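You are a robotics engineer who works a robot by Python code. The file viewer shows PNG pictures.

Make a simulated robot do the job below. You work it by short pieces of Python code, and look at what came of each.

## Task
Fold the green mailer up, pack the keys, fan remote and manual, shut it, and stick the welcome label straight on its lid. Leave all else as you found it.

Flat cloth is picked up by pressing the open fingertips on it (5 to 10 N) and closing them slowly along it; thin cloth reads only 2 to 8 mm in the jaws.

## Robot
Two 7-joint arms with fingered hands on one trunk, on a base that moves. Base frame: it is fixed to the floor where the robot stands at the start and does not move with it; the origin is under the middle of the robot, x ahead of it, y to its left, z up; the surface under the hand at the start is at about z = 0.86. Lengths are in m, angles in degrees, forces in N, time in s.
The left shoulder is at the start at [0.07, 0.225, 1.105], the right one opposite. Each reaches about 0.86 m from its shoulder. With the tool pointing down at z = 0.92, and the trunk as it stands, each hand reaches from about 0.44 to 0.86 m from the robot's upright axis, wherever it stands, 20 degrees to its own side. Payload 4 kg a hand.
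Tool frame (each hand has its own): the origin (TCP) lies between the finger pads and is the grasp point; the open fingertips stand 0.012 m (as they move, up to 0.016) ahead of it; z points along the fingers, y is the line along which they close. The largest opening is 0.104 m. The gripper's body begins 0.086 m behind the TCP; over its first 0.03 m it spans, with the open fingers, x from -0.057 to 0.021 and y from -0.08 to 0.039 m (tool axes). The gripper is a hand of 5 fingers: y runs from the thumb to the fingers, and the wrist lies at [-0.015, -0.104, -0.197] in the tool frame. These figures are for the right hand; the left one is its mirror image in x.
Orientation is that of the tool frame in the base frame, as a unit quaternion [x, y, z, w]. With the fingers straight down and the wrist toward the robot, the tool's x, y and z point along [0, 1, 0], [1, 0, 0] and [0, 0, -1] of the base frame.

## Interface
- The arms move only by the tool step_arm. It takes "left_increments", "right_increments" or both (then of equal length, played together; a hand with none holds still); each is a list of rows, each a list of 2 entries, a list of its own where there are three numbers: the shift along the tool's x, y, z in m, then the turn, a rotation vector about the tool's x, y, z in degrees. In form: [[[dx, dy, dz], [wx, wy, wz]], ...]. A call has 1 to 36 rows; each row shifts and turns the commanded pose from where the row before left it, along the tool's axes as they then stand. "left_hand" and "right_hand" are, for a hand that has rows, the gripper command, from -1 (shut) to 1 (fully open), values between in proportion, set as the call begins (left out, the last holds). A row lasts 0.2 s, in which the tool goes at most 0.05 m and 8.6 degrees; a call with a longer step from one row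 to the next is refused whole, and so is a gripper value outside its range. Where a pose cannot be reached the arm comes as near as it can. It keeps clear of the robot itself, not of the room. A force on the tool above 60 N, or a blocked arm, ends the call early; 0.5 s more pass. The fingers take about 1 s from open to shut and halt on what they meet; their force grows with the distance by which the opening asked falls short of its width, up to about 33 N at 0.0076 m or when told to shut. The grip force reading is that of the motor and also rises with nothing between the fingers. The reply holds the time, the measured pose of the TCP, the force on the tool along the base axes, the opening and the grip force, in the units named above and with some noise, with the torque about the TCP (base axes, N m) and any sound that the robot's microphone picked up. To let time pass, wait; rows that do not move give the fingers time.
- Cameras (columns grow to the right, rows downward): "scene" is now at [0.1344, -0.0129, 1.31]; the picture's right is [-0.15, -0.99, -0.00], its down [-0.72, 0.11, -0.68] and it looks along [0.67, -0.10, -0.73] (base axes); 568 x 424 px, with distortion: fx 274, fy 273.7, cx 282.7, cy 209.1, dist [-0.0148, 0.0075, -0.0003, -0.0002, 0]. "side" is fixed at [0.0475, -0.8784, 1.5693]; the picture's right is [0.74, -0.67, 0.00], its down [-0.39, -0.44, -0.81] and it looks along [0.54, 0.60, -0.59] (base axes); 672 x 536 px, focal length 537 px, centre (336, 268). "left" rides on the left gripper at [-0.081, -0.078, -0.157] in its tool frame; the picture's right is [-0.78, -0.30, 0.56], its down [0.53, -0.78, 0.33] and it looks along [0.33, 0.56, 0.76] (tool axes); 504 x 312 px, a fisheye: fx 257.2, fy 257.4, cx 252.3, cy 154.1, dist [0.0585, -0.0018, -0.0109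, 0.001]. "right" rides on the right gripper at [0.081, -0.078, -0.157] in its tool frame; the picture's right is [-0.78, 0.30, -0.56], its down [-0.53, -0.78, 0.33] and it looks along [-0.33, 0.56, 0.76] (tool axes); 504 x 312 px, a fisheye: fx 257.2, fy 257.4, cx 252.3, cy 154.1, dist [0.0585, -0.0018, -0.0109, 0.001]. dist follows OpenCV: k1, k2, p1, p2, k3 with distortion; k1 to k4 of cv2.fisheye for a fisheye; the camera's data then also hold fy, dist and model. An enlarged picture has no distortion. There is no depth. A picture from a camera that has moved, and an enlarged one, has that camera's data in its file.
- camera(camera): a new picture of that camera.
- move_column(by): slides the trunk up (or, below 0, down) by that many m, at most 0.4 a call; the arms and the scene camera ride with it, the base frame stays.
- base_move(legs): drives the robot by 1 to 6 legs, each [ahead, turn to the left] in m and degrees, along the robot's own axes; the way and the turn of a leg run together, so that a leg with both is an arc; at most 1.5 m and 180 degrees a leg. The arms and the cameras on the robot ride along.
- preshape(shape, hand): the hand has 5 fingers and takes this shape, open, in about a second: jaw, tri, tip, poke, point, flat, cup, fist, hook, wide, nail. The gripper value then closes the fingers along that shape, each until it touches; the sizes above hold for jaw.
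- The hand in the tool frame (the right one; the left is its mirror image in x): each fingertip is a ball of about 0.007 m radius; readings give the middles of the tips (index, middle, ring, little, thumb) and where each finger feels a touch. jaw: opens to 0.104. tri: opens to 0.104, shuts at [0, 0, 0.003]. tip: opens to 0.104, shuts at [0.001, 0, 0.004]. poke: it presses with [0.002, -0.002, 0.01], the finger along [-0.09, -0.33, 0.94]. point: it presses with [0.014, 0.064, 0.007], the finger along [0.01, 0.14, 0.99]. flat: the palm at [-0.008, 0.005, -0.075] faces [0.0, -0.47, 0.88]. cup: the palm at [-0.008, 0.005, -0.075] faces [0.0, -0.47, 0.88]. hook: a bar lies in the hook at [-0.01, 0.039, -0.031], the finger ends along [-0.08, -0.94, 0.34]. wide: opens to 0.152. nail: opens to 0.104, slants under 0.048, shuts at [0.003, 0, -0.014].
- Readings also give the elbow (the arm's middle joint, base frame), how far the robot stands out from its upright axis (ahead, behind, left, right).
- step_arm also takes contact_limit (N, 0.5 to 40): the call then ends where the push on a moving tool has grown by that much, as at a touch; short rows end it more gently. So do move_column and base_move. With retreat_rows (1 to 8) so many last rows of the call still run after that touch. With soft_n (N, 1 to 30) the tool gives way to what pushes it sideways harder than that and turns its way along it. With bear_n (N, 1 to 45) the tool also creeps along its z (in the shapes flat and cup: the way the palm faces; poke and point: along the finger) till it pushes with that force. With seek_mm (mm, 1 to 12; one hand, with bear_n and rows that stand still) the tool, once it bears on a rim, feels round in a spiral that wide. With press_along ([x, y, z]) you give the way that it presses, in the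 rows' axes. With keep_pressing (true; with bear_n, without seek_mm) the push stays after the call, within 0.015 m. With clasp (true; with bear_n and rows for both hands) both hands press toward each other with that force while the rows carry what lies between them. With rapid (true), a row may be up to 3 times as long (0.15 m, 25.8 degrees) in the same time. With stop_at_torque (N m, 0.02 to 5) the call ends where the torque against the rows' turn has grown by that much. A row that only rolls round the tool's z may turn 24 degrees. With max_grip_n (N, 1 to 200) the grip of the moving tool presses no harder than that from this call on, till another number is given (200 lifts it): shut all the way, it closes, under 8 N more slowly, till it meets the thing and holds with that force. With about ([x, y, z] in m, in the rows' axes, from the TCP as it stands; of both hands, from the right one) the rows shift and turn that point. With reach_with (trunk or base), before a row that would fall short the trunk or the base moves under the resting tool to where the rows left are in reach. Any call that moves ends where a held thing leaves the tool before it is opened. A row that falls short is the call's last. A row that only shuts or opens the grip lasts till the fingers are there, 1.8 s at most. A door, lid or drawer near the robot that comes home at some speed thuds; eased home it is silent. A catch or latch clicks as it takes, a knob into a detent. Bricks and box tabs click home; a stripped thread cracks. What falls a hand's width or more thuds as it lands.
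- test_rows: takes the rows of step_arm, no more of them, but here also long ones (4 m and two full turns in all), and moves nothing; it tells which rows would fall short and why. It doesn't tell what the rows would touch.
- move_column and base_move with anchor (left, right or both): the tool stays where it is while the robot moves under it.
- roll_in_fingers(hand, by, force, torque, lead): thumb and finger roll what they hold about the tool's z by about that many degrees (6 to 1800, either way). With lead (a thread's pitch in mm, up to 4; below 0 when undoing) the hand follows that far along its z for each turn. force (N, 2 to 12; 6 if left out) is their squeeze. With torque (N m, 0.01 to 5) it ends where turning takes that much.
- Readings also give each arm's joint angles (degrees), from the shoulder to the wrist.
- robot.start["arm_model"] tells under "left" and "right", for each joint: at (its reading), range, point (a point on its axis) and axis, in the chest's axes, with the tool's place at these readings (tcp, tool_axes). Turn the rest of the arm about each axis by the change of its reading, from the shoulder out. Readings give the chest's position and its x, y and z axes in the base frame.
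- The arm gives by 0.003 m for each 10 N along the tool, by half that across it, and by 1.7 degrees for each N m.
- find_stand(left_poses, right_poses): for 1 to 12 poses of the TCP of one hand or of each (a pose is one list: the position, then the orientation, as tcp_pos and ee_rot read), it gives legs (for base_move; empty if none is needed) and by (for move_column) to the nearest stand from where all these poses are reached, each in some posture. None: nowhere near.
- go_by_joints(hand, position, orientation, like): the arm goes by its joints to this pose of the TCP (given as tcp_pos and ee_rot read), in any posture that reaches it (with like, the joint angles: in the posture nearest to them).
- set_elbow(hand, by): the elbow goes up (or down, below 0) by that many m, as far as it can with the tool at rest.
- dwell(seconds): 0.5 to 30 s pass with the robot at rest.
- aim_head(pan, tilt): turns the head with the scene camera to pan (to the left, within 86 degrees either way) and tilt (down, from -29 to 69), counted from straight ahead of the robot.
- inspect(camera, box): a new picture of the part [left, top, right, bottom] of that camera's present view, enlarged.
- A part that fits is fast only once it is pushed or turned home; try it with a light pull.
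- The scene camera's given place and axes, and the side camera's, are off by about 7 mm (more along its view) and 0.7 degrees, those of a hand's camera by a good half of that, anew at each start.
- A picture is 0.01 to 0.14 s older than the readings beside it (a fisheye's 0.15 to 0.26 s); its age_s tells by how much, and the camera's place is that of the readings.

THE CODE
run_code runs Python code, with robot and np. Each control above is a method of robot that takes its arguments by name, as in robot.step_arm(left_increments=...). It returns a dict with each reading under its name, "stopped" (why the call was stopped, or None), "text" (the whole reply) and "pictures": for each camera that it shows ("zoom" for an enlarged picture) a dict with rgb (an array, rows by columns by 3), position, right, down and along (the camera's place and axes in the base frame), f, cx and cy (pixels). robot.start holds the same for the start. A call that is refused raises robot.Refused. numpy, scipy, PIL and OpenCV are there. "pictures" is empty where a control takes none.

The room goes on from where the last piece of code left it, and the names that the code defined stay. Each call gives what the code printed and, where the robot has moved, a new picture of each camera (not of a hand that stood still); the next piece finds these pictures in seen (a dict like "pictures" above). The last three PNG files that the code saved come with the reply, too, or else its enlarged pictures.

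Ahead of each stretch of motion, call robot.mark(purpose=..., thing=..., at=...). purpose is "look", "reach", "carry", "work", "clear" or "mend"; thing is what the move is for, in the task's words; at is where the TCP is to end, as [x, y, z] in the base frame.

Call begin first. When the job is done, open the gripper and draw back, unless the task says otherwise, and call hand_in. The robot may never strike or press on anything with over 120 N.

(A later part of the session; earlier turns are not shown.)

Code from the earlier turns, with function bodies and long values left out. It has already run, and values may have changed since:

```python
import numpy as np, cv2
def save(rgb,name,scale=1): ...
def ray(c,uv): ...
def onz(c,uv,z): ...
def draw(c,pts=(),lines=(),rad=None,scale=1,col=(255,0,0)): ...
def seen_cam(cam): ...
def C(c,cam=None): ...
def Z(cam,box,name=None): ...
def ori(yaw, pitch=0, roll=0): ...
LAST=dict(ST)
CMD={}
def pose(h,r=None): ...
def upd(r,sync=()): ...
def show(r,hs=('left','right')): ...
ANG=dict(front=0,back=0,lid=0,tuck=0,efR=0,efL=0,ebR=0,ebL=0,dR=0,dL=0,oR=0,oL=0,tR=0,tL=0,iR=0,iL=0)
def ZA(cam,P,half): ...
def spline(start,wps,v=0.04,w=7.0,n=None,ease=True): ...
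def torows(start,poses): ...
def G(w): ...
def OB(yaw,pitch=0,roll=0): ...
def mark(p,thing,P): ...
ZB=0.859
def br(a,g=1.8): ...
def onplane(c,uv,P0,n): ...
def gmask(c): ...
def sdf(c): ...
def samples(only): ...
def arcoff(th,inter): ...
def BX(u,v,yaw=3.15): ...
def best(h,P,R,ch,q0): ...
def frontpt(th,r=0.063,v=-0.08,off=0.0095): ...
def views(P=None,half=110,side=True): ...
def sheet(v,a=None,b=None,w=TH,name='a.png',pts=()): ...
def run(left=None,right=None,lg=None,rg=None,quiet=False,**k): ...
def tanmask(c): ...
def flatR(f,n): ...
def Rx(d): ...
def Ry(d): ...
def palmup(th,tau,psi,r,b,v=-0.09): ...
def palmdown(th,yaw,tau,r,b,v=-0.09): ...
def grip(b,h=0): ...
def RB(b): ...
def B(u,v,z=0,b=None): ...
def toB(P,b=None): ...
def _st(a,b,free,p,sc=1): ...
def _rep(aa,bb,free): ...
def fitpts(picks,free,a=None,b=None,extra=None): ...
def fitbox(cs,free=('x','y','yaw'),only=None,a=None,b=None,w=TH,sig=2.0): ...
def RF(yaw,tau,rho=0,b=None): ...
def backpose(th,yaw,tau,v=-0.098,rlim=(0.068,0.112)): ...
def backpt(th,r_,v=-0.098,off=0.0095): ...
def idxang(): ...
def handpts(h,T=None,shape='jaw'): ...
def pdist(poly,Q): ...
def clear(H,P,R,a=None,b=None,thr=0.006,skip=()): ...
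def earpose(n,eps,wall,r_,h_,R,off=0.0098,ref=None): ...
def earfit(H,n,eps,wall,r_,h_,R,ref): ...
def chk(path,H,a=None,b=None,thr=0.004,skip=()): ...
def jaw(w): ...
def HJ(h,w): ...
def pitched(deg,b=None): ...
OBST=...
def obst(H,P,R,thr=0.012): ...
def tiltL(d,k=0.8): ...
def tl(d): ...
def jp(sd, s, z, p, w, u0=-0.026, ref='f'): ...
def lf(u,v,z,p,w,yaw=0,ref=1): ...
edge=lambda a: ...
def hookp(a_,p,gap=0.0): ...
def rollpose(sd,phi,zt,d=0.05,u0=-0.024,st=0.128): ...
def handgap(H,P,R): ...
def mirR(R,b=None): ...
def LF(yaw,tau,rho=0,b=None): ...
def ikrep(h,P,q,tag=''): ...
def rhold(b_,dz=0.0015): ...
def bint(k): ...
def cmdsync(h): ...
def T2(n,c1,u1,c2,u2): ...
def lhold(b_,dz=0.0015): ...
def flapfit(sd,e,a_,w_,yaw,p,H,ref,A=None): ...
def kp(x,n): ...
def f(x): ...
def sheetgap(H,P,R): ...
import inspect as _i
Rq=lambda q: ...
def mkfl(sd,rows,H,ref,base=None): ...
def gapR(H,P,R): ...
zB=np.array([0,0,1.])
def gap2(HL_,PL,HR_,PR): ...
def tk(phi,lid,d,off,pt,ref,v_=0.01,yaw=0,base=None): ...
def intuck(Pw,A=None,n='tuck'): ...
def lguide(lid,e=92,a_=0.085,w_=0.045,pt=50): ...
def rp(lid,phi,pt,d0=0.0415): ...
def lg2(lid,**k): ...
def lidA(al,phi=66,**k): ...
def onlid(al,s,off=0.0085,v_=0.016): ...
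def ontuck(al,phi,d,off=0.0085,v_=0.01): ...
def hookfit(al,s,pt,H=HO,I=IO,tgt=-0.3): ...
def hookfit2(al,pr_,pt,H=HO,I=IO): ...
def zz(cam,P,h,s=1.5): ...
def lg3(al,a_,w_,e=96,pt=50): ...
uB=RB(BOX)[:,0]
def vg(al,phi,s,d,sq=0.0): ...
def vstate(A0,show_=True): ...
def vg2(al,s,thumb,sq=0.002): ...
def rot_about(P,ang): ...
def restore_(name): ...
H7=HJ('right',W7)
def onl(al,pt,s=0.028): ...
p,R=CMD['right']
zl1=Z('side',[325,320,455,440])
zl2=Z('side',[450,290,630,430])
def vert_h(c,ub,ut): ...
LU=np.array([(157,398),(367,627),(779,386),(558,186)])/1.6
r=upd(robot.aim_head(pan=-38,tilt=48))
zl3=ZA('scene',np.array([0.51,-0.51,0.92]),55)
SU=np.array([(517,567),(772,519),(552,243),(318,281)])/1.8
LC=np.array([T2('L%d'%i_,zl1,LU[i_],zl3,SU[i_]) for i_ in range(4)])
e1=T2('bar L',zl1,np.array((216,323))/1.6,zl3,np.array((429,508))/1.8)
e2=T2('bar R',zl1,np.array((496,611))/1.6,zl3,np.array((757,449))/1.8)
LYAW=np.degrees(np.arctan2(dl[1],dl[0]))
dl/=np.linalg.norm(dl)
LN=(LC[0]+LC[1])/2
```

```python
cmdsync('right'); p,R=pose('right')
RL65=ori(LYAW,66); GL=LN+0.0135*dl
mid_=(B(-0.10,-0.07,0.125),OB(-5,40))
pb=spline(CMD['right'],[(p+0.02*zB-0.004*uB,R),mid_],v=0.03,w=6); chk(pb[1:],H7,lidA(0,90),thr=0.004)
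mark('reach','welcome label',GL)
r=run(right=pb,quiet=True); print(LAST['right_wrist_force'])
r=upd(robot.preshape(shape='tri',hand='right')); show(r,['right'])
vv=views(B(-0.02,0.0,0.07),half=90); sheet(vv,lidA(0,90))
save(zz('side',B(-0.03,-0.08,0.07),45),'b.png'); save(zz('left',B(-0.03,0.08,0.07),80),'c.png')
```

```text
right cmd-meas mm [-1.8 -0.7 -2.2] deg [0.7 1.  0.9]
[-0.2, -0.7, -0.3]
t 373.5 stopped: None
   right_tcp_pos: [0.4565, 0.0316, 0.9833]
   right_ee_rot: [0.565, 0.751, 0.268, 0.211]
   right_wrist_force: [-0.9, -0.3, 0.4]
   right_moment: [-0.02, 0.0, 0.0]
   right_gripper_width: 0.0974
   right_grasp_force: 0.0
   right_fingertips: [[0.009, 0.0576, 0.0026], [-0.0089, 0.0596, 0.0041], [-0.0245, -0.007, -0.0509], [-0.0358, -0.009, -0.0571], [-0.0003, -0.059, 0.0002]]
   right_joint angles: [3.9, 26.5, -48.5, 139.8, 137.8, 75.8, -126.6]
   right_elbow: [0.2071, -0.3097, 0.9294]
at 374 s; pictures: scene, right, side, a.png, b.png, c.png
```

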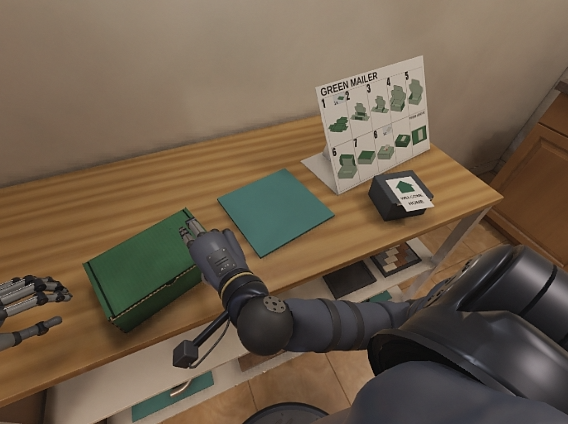

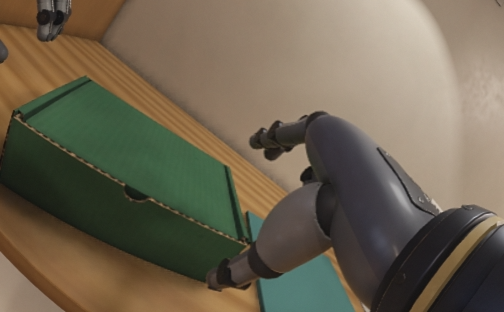

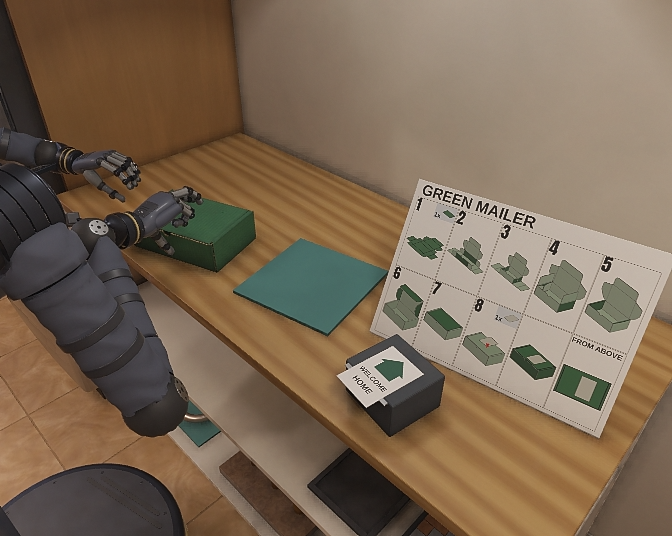

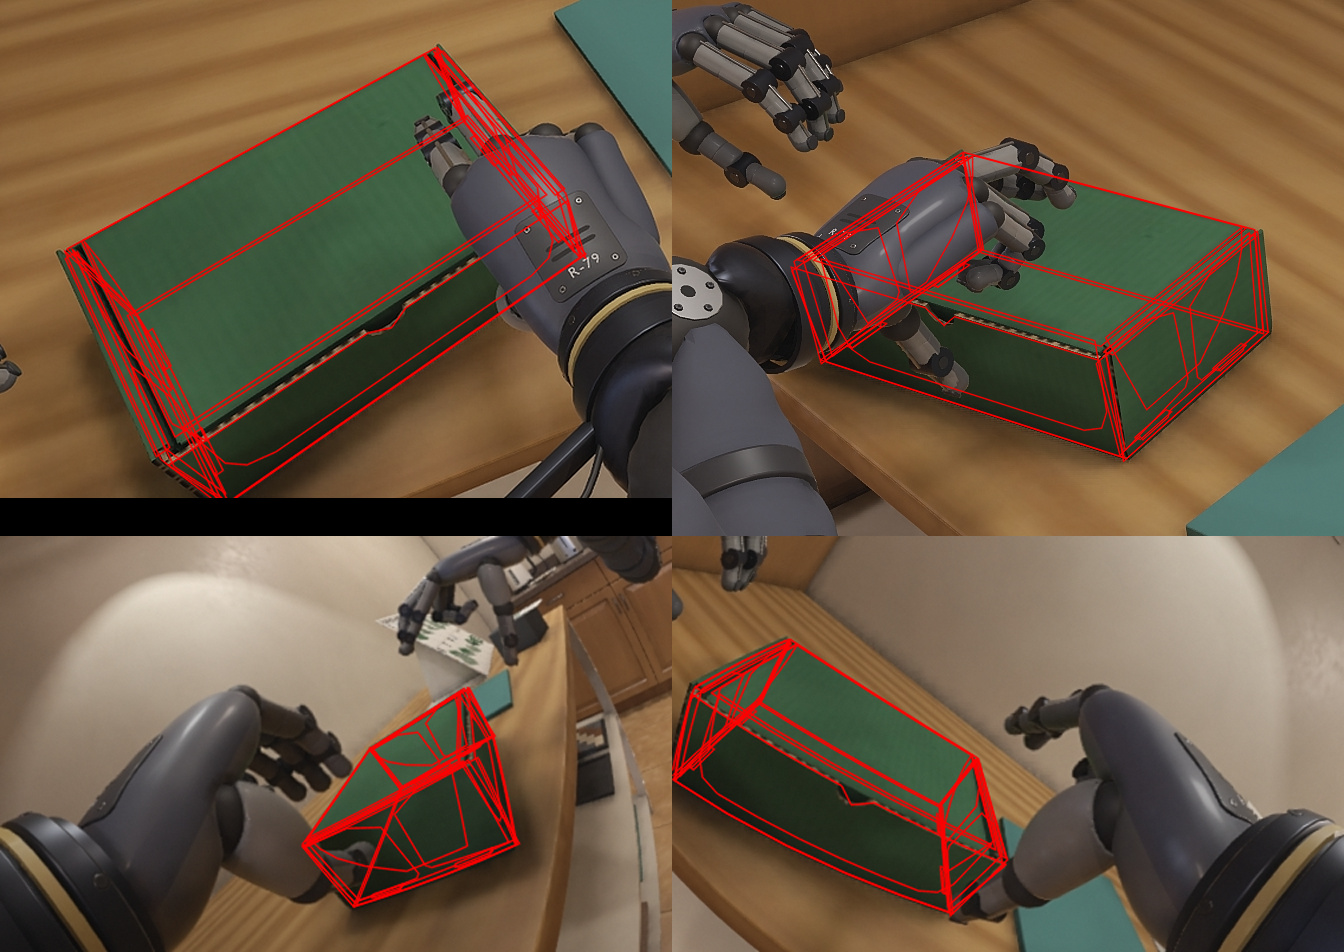

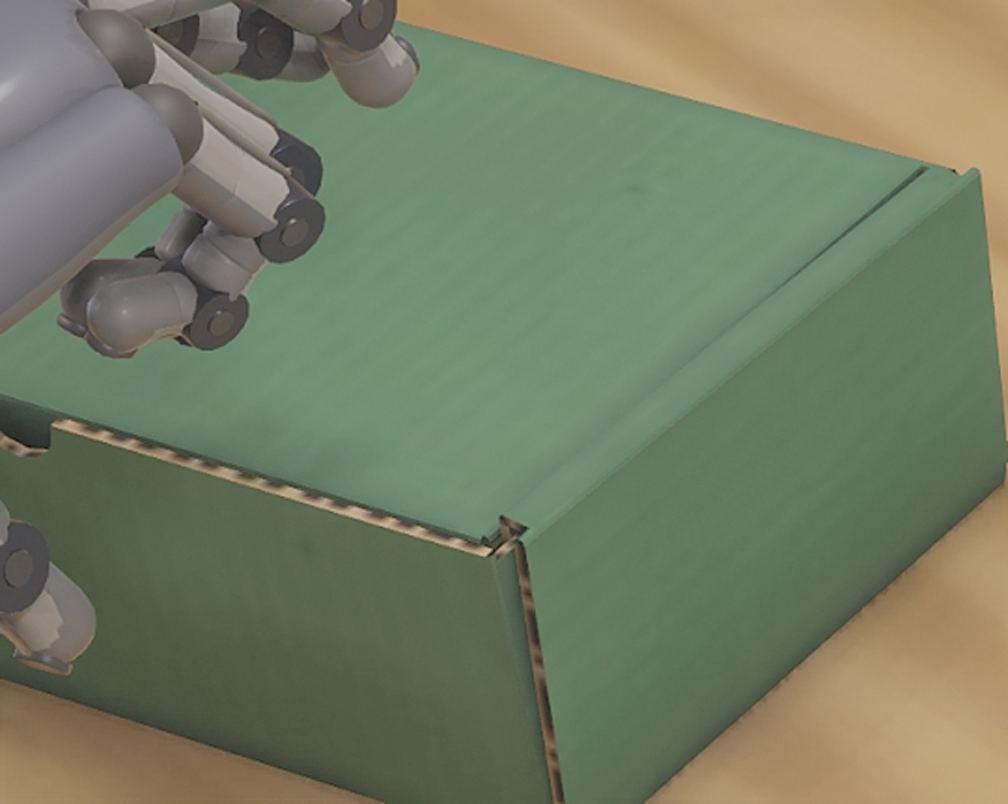

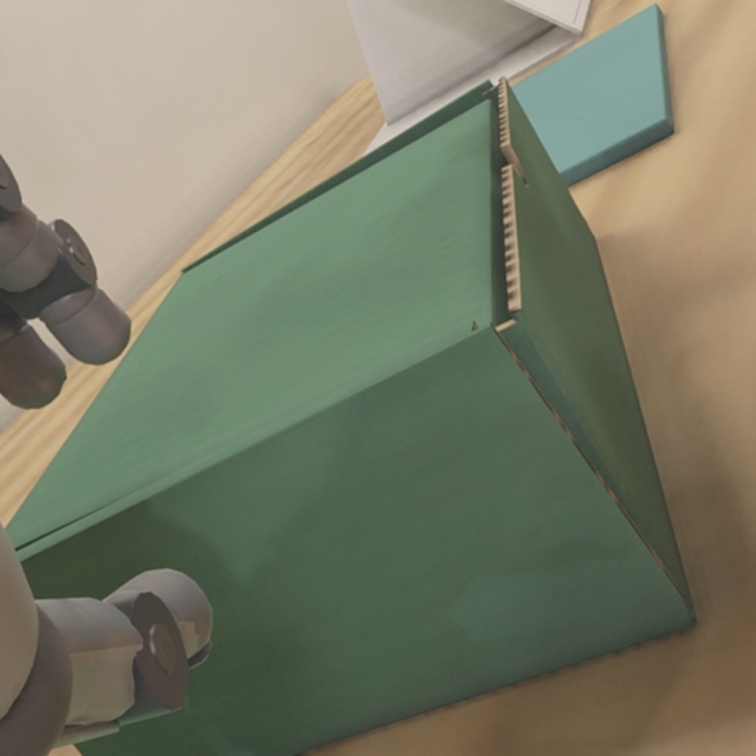

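```python
ANG.update(lidA(-1.3,90))
pre=(GL-0.032*dl+0.001*zB,RL65)
wps=[(np.array([0.505,-0.15,0.972]),ori(9,55)),(np.array([0.455,-0.345,0.952]),ori(-2,63)),(GL-0.045*dl+np.array([0.004,0.035,0.004]),ori(LYAW+1,66)),pre]
pb=spline(CMD['right'],wps,v=0.045,w=7); print(len(pb))
t=robot.test_rows(right_increments=torows(CMD['right'],pb+[(GL,RL65)]))['text']; print(t[:400])
Ht=HJ('right',0.06)
OBST['disp']=([(0.468,-0.436),(0.452,-0.558),(0.573,-0.573),(0.588,-0.45)],0.934)
for q_ in pb: print(np.round(q_[0],3),obst(Ht,*q_,thr=0.03).get('disp'),round(float((q_[0]+Ht[0]@q_[1].T)[:,2].min()),3))
```

```text
16
every row is in reach
right fingertips at the last pose, as now bent (base frame): [[0.474, -0.49, 0.987], [0.473, -0.508, 0.987], [0.394, -0.513, 0.949], [0.385, -0.524, 0.95], [0.424, -0.492, 0.879]]
[0.463 0.02  0.983] None 0.957
[ 0.476 -0.01   0.982] None 0.954
[ 0.489 -0.047  0.98 ] None 0.95
[ 0.498 -0.084  0.977] None 0.947
[ 0.504 -0.121  0.974] None 0.943
[ 0.505 -0.158  0.971] None 0.939
[ 0.501 -0.195  0.968] None 0.935
[ 0.492 -0.232  0.965] None 0.931
[ 0.481 -0.269  0.961] None 0.927
[ 0.469 -0.305  0.957] None 0.922
[ 0.456 -0.342  0.952] None 0.917
[ 0.44  -0.377  0.948] None 0.912
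[ 0.422 -0.411  0.942] None 0.907
[ 0.41  -0.446  0.938] None 0.902
[ 0.414 -0.477  0.935] None 0.899
[ 0.419 -0.49   0.934] None 0.899
at 374 s; pictures: scene, side
```

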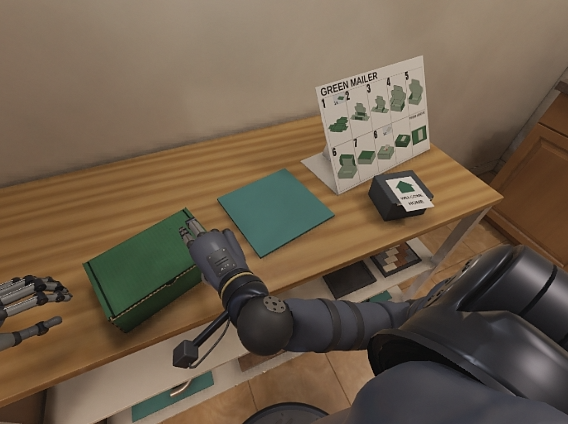

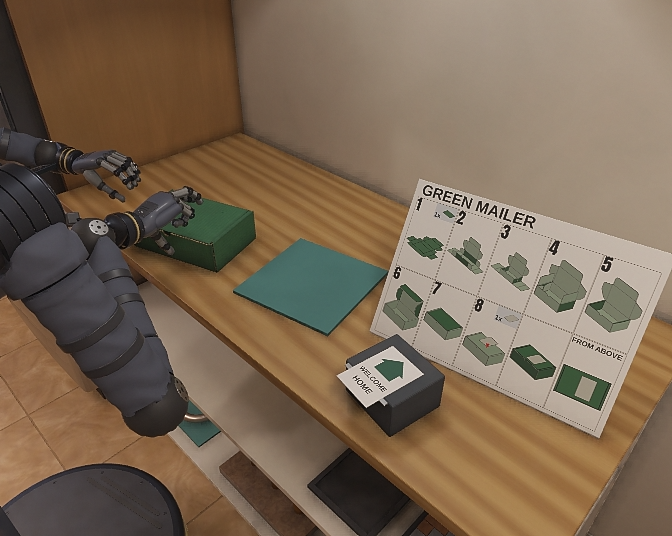

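```python
r=run(right=pb,rg=G(0.028))
rc=C(seen_cam('right'),'right'); p,R=pose('right')
zr=ZA('right',LN+0.03*dl,75)
save(draw(zr,lines=[list(LC)+[LC[0]]],scale=1.7),'a.png')
zs_=ZA('side',LN,50); save(draw(zs_,[p+R@np.array(t_) for t_ in LAST['right_fingertips']],lines=[list(LC)+[LC[0]]],rad=0.007,scale=1.3),'b.png')
zc=ZA('scene',LN,45); save(draw(zc,[p+R@np.array(t_) for t_ in LAST['right_fingertips']],lines=[list(LC)+[LC[0]]],rad=0.007,scale=1.5),'c.png')
```

```text
right err mm [-1.6 -1.3  0.2] deg 0.6 box [-0.3276 -0.5422  0.0755]
t 378.1 stopped: None
   right_tcp_pos: [0.4173, -0.4913, 0.9345]
   right_ee_rot: [0.632, 0.549, 0.361, 0.412]
   right_wrist_force: [0.3, 0.7, 0.0]
   right_moment: [-0.01, 0.02, 0.01]
   right_gripper_width: 0.0264
   right_grasp_force: 0.0
   right_fingertips: [[0.0095, 0.0208, 0.0047], [-0.0094, 0.0205, 0.0042], [-0.0249, -0.0068, -0.0561], [-0.0361, -0.0076, -0.0605], [-0.0001, -0.0223, 0.0029]]
   right_joint angles: [-50.7, 92.4, -46.0, 103.3, 113.9, 114.5, -7.9]
   right_elbow: [0.2447, -0.5045, 1.2237]
   right joints allow a turn about the tool's z of: [90.0, -190.0]
at 378 s; pictures: scene, right, side, a.png, b.png, c.png
```

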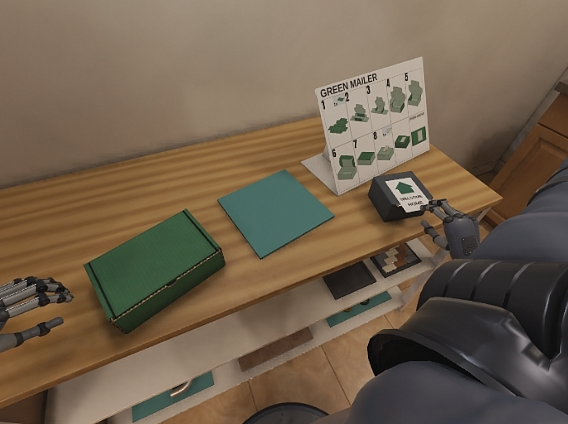

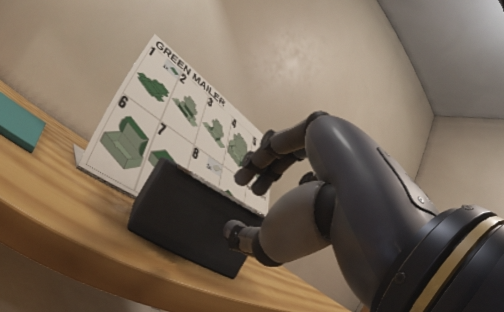

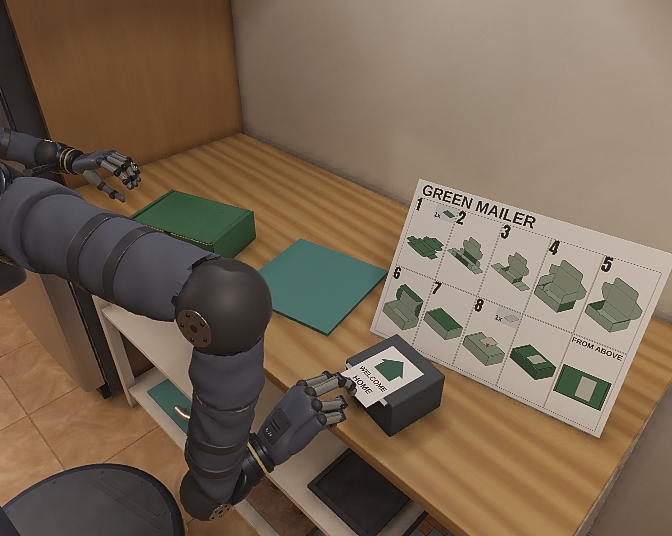

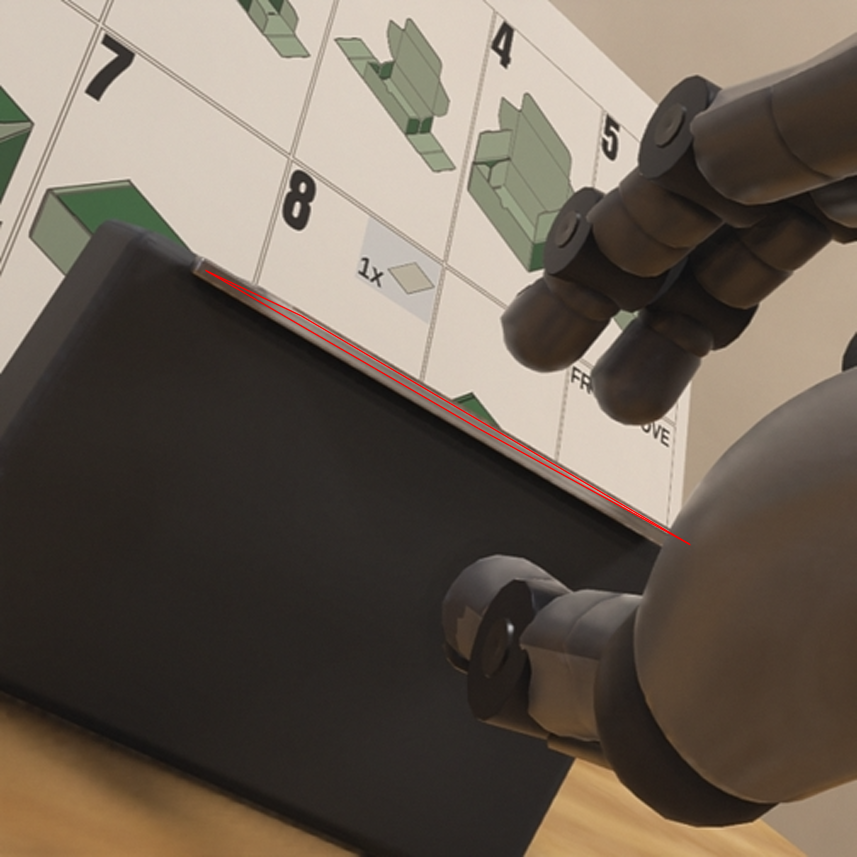

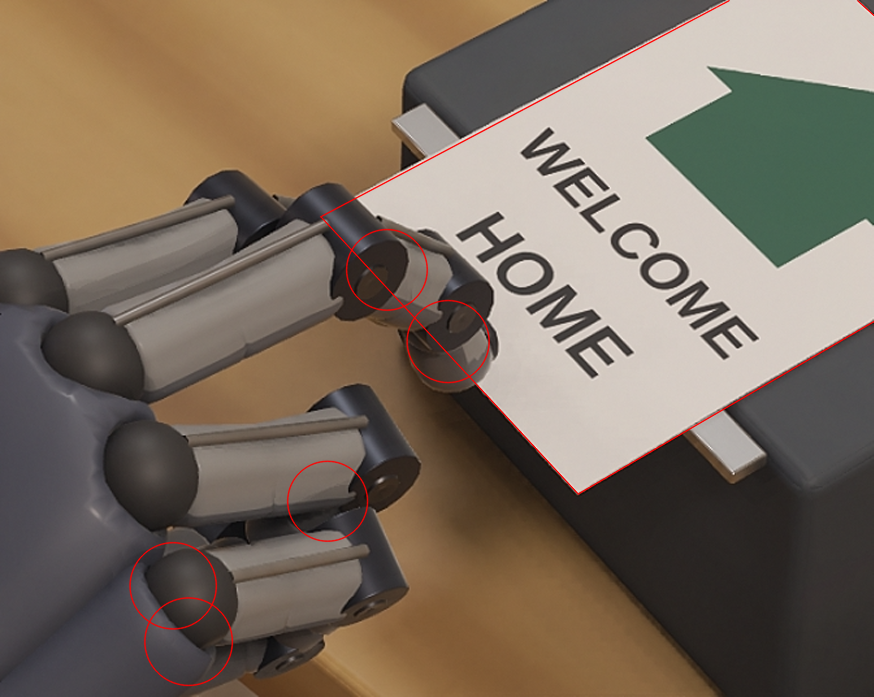

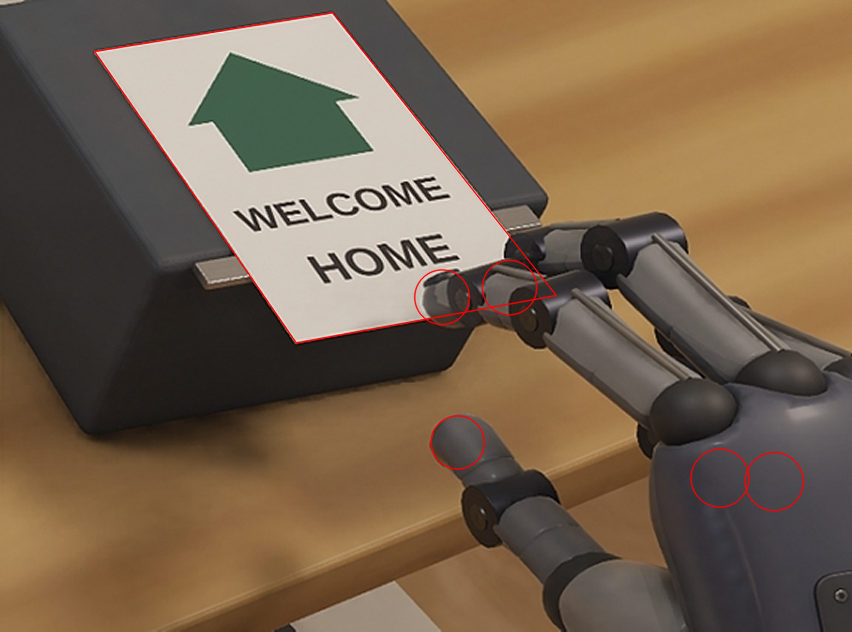

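```python
GL=LN+0.0135*dl+0.0014*zB
pb=spline(CMD['right'],[(GL,RL65)],n=4)
r=run(right=pb,quiet=True); p,R=pose('right'); print(np.round((p-GL)*1000,1),LAST['right_wrist_force'],LAST.get('right_touch'))
r=run(right=[(GL,RL65)],rg=-1,max_grip_n=10)
zs_=ZA('side',LN+0.04*dl,60); save(draw(zs_,lines=[list(LC)+[LC[0]]],scale=1.3),'b.png')
zr=ZA('right',LN+0.03*dl,75); save(draw(zr,scale=1.5),'a.png')
```

```text
[-2.3 -0.1  2. ] [0.5, -0.5, 0.0] [[0.0064, 0.0382, 0.0101], [-0.0108, 0.0439, 0.0123], None, None, None]
right err mm [ 0.2 -1.3 -1.4] deg 0.3 box [-0.298  -0.5584  0.0745]
t 380.0 stopped: None
   right_tcp_pos: [0.4508, -0.4955, 0.9335]
   right_ee_rot: [0.63, 0.554, 0.357, 0.41]
   right_wrist_force: [-0.5, 0.6, -0.6]
   right_moment: [0.0, 0.02, -0.01]
   right_gripper_width: 0.0124
   right_grasp_force: 0.0
   right_fingertips: [[0.0088, 0.012, 0.0047], [-0.0089, 0.0139, 0.0036], [-0.0249, -0.0068, -0.0561], [-0.0361, -0.0076, -0.0605], [-0.0004, -0.015, 0.0027]]
   right_joint angles: [-48.4, 93.4, -43.8, 101.2, 115.3, 108.9, -7.5]
   right_elbow: [0.2476, -0.5042, 1.2264]
   right joints allow a turn about the tool's z of: [80.0, -190.0]
at 380 s; pictures: scene, right, side, b.png, a.png
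```

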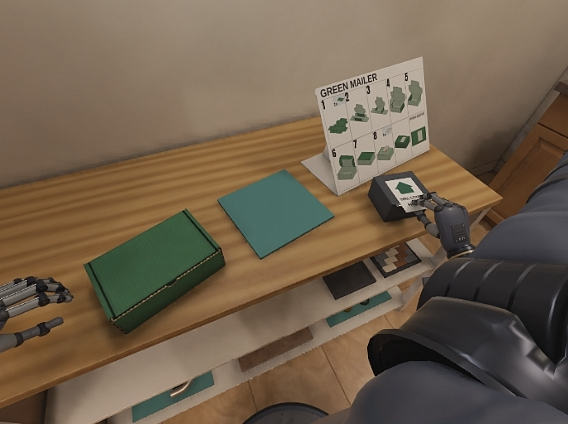

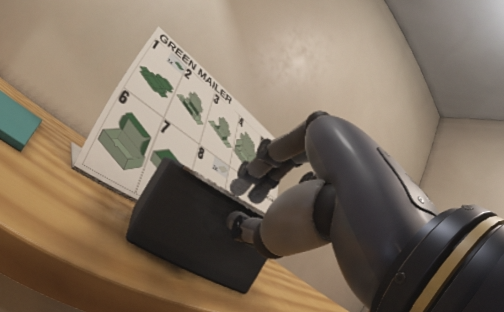

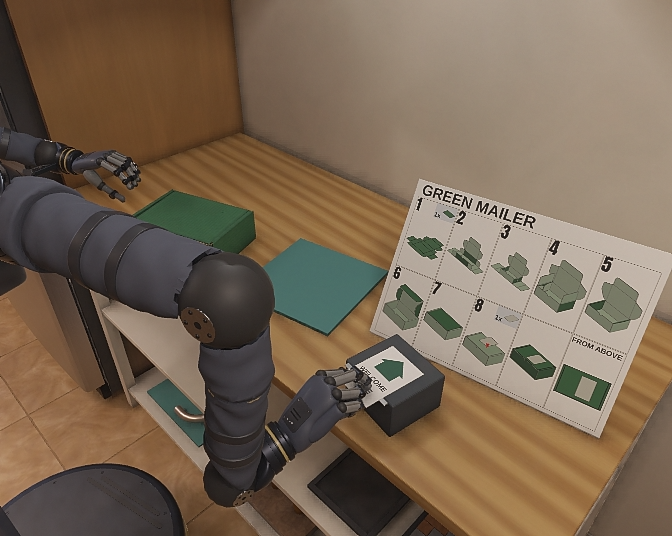

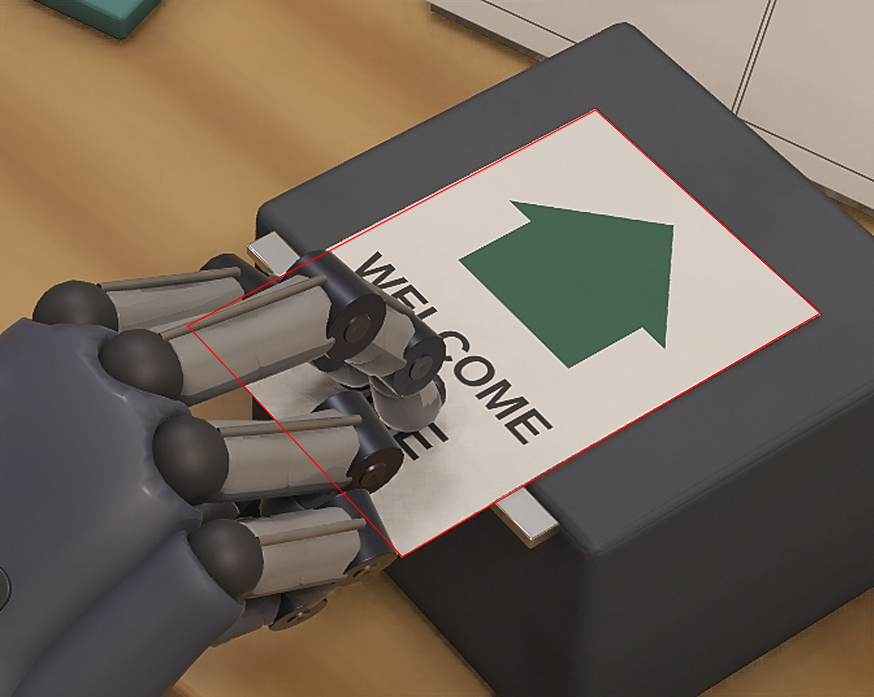

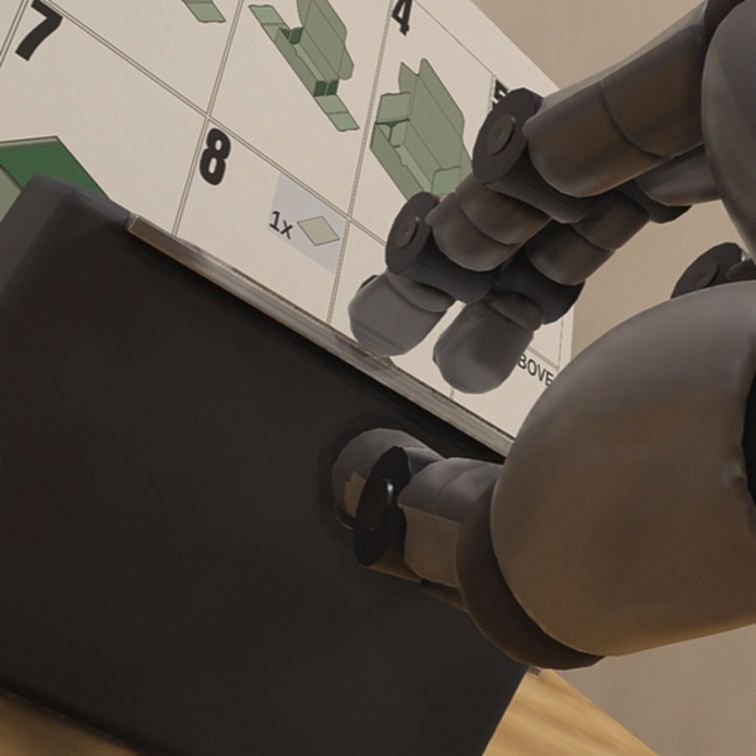

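```python
r=run(right=[(GL+0.001*zB,RL65)]*4,rg=-1)
zs_=ZA('side',LN+0.04*dl,60); save(draw(zs_,lines=[list(LC)+[LC[0]]],scale=1.3),'b.png')
zr=ZA('right',LN+0.03*dl,75); save(draw(zr,scale=1.5),'a.png')
```

```text
right err mm [ 0.3 -2.   1.3] deg 0.3 box [-0.2981 -0.5591  0.0782]
t 381.5 stopped: None
   right_tcp_pos: [0.4509, -0.4962, 0.9372]
   right_ee_rot: [0.63, 0.552, 0.359, 0.412]
   right_wrist_force: [0.7, -0.7, 3.5]
   right_mean force: [0.93, -0.38, 3.46]
   right_moment: [0.06, -0.12, 0.03]
   right_gripper_width: 0.0007
   right_grasp_force: 9.4
   right_fingertips: [[0.0094, 0.0079, 0.0034], [-0.0091, 0.0082, 0.0048], [-0.0257, -0.0068, -0.0634], [-0.0358, -0.0067, -0.0678], [0.0005, -0.0057, 0.0019]]
   right_touch: [[0.0099, 0.0034, 0.006], [-0.0081, 0.0028, 0.0065], -, -, [0.0004, -0.0021, -0.0028]]
   right_joint angles: [-48.4, 93.7, -43.9, 101.4, 115.6, 109.3, -7.4]
   right_elbow: [0.251, -0.502, 1.2265]
   right joints allow a turn about the tool's z of: [80.0, -190.0]
at 382 s; pictures: scene, right, side, b.png, a.png
```

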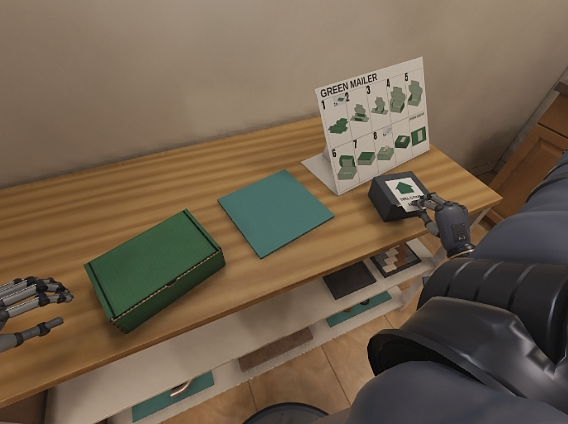

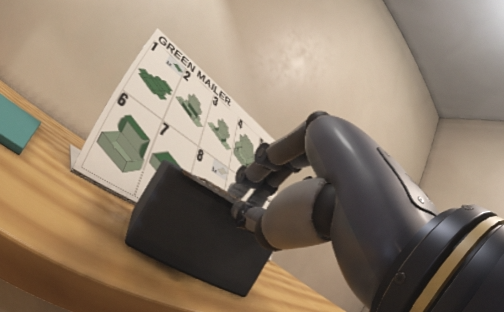

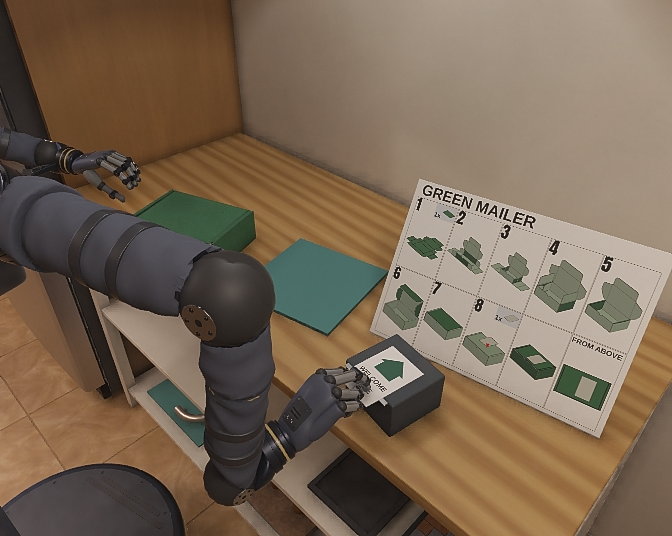

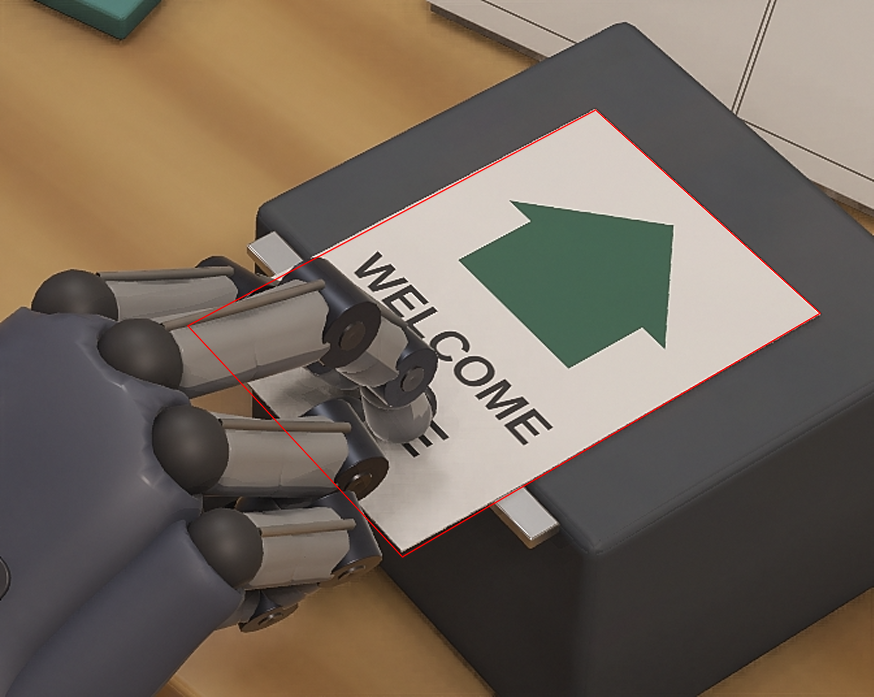

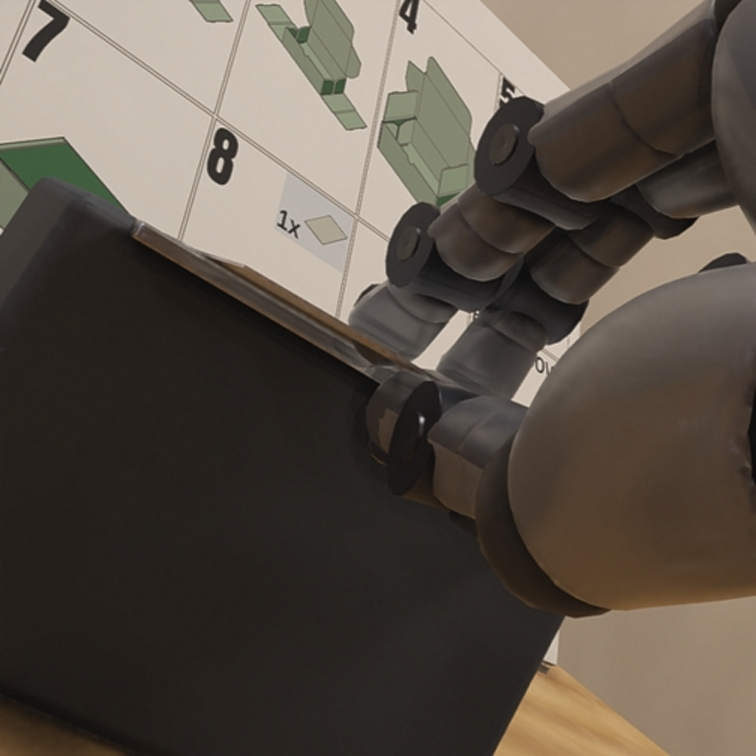

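```python
p,R=CMD['right']
mark('work','welcome label',p-0.03*dl+0.06*zB)
pb=[(p+0.003*zB-0.002*dl,R),(p+0.008*zB-0.006*dl,R),(p+0.014*zB-0.011*dl,R),(p+0.02*zB-0.015*dl,R)]
t=robot.test_rows(right_increments=torows(CMD['right'],pb))['text']; print(t[:100])
r=run(right=pb,contact_limit=7); print(r.get('heard'))
zs_=ZA('side',LN+0.04*dl,60); save(draw(zs_,lines=[list(LC)+[LC[0]]],scale=1.3),'b.png')
zr=ZA('right',LN+0.03*dl,90); save(draw(zr,scale=1.5),'a.png')
zc=ZA('scene',LN+0.04*dl,45); save(draw(zc,lines=[list(LC)+[LC[0]]],scale=1.5),'c.png')
```

```text
every row is in reach
right fingertips at the last pose, as now bent (base frame): [[0.442, -0.485, 
right err mm [ 10.5  -2.3 -15.6] deg 0.2 box [-0.3018 -0.5559  0.0812]
t 382.7 stopped: stopped in row 3 (right hand): the force on the tool changed by as much as was asked; the commanded pose now lies on the row's line, as far along as the tool got
   right_tcp_pos: [0.4463, -0.4946, 0.9402]
   right_ee_rot: [0.63, 0.553, 0.359, 0.411]
   right_wrist_force: [-1.6, -0.7, 2.7]
   right_moment: [0.01, -0.05, -0.02]
   right_gripper_width: 0.0
   right_grasp_force: 10.1
   right_fingertips: [[0.0086, 0.0057, 0.0037], [-0.0094, 0.006, 0.0044], [-0.0247, -0.0039, -0.0665], [-0.0368, -0.0059, -0.0713], [0.0005, -0.0057, 0.0019]]
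   right_touch: [[0.0087, 0.0004, 0.0049], [-0.0092, 0.001, 0.0055], -, -, [-0.0004, -0.0005, 0.0014]]
   right_joint angles: [-48.7, 94.7, -44.9, 102.4, 116.2, 110.7, -6.9]
   right_elbow: [0.2532, -0.5015, 1.2339]
   right joints allow a turn about the tool's z of: [80.0, -190.0]
   stopped in row 3 (right hand): the force on the tool changed by as much as was asked; the commanded pose now lies on the row's line, as far along as the tool got
None
at 383 s; pictures: scene, right, side, b.png, a.png, c.png
```

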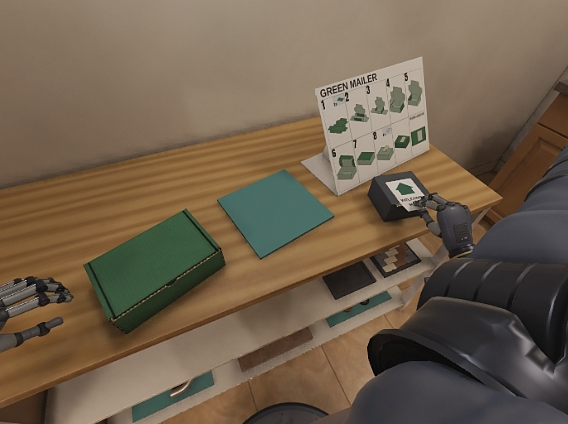

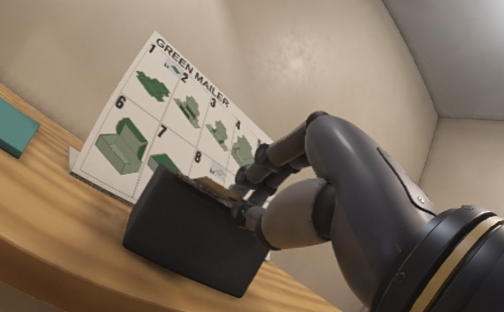

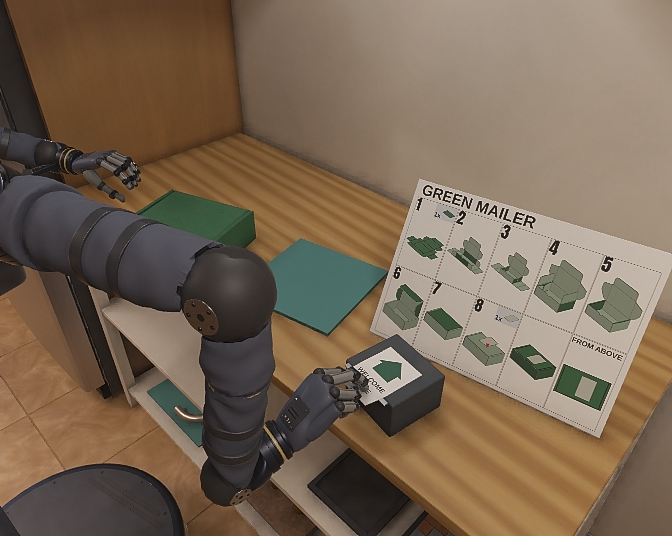

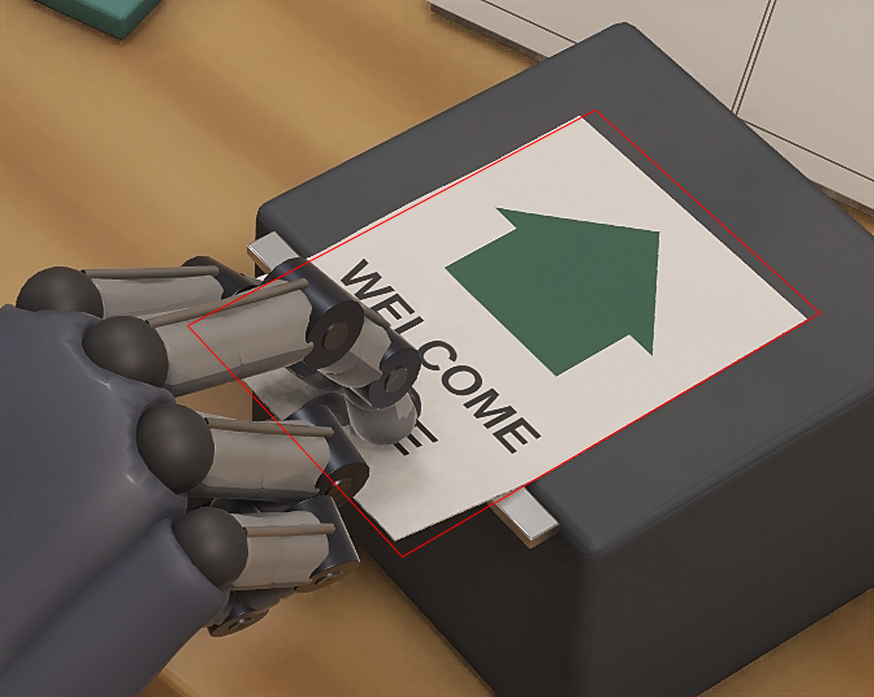

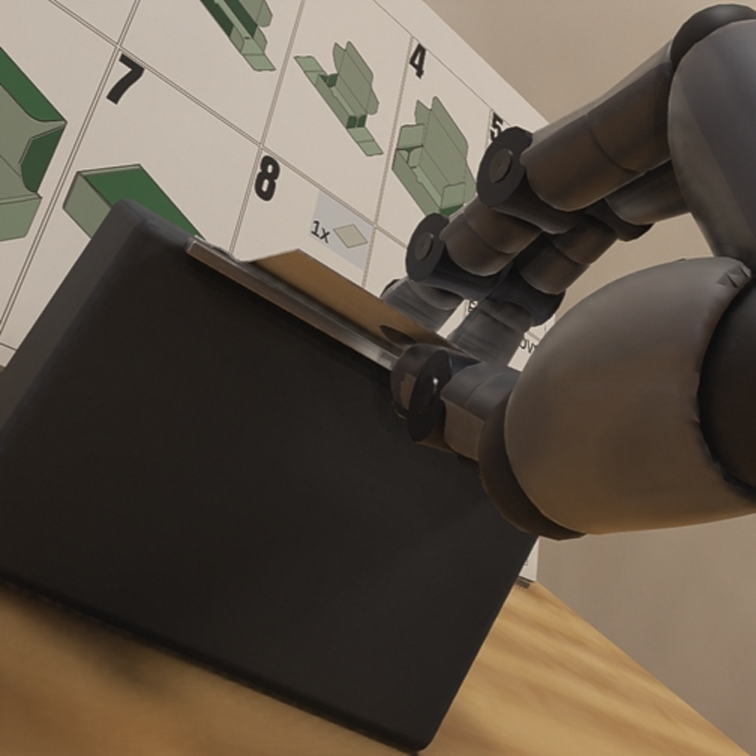

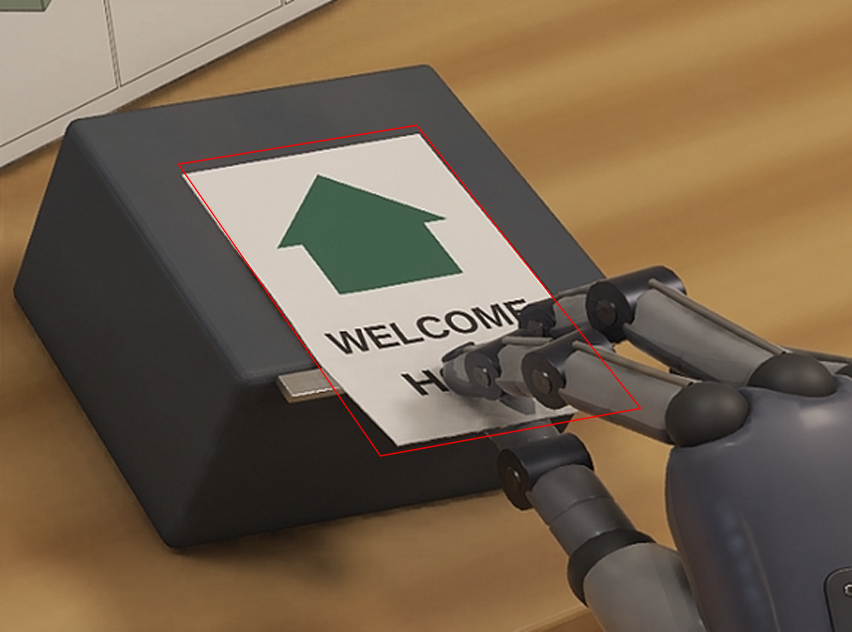

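```python
p,R=CMD['right']
R2_=ori(LYAW,63)
pb=spline((p,R),[(p+0.012*zB-0.008*dl,R),(p+0.032*zB-0.016*dl+np.array([0,0.004,0]),R2_)],v=0.006,n=6,ease=False)
t=robot.test_rows(right_increments=torows(CMD['right'],pb))['text']; print(t[:100])
r=run(right=pb,contact_limit=8); print(r.get('heard'))
zs_=ZA('side',LN+0.04*dl,60); save(draw(zs_,lines=[list(LC)+[LC[0]]],scale=1.3),'b.png')
zr=ZA('right',LN+0.03*dl,100); save(draw(zr,scale=1.5),'a.png')
zc=ZA('scene',LN+0.03*dl+0.02*zB,45); save(draw(zc,lines=[list(LC)+[LC[0]]],scale=1.5),'c.png')
```

```text
every row is in reach
right fingertips at the last pose, as now bent (base frame): [[0.438, -0.48, 0
right err mm [ 0.7  1.3 -0.4] deg 0.1 box [-0.3128 -0.5434  0.112 ]
t 384.6 stopped: None
   right_tcp_pos: [0.4315, -0.487, 0.971]
   right_ee_rot: [0.642, 0.562, 0.344, 0.392]
   right_wrist_force: [0.1, 1.1, -1.0]
   right_moment: [0.01, -0.01, -0.01]
   right_gripper_width: 0.0
   right_grasp_force: 10.2
   right_fingertips: [[0.0085, 0.0046, 0.0039], [-0.0094, 0.006, 0.0044], [-0.0247, -0.0039, -0.0665], [-0.0368, -0.0059, -0.0713], [-0.0003, -0.0046, 0.0024]]
   right_touch: [[0.009, -0.0004, 0.0031], [-0.0087, 0.001, 0.004], -, -, [-0.0002, -0.0002, 0.0026]]
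   right_joint angles: [-40.9, 102.4, -58.8, 111.2, 119.1, 114.6, -5.1]
   right_elbow: [0.2764, -0.4901, 1.2719]
   right joints allow a turn about the tool's z of: [80.0, -190.0]
None
at 385 s; pictures: scene, right, side, b.png, a.png, c.png
```

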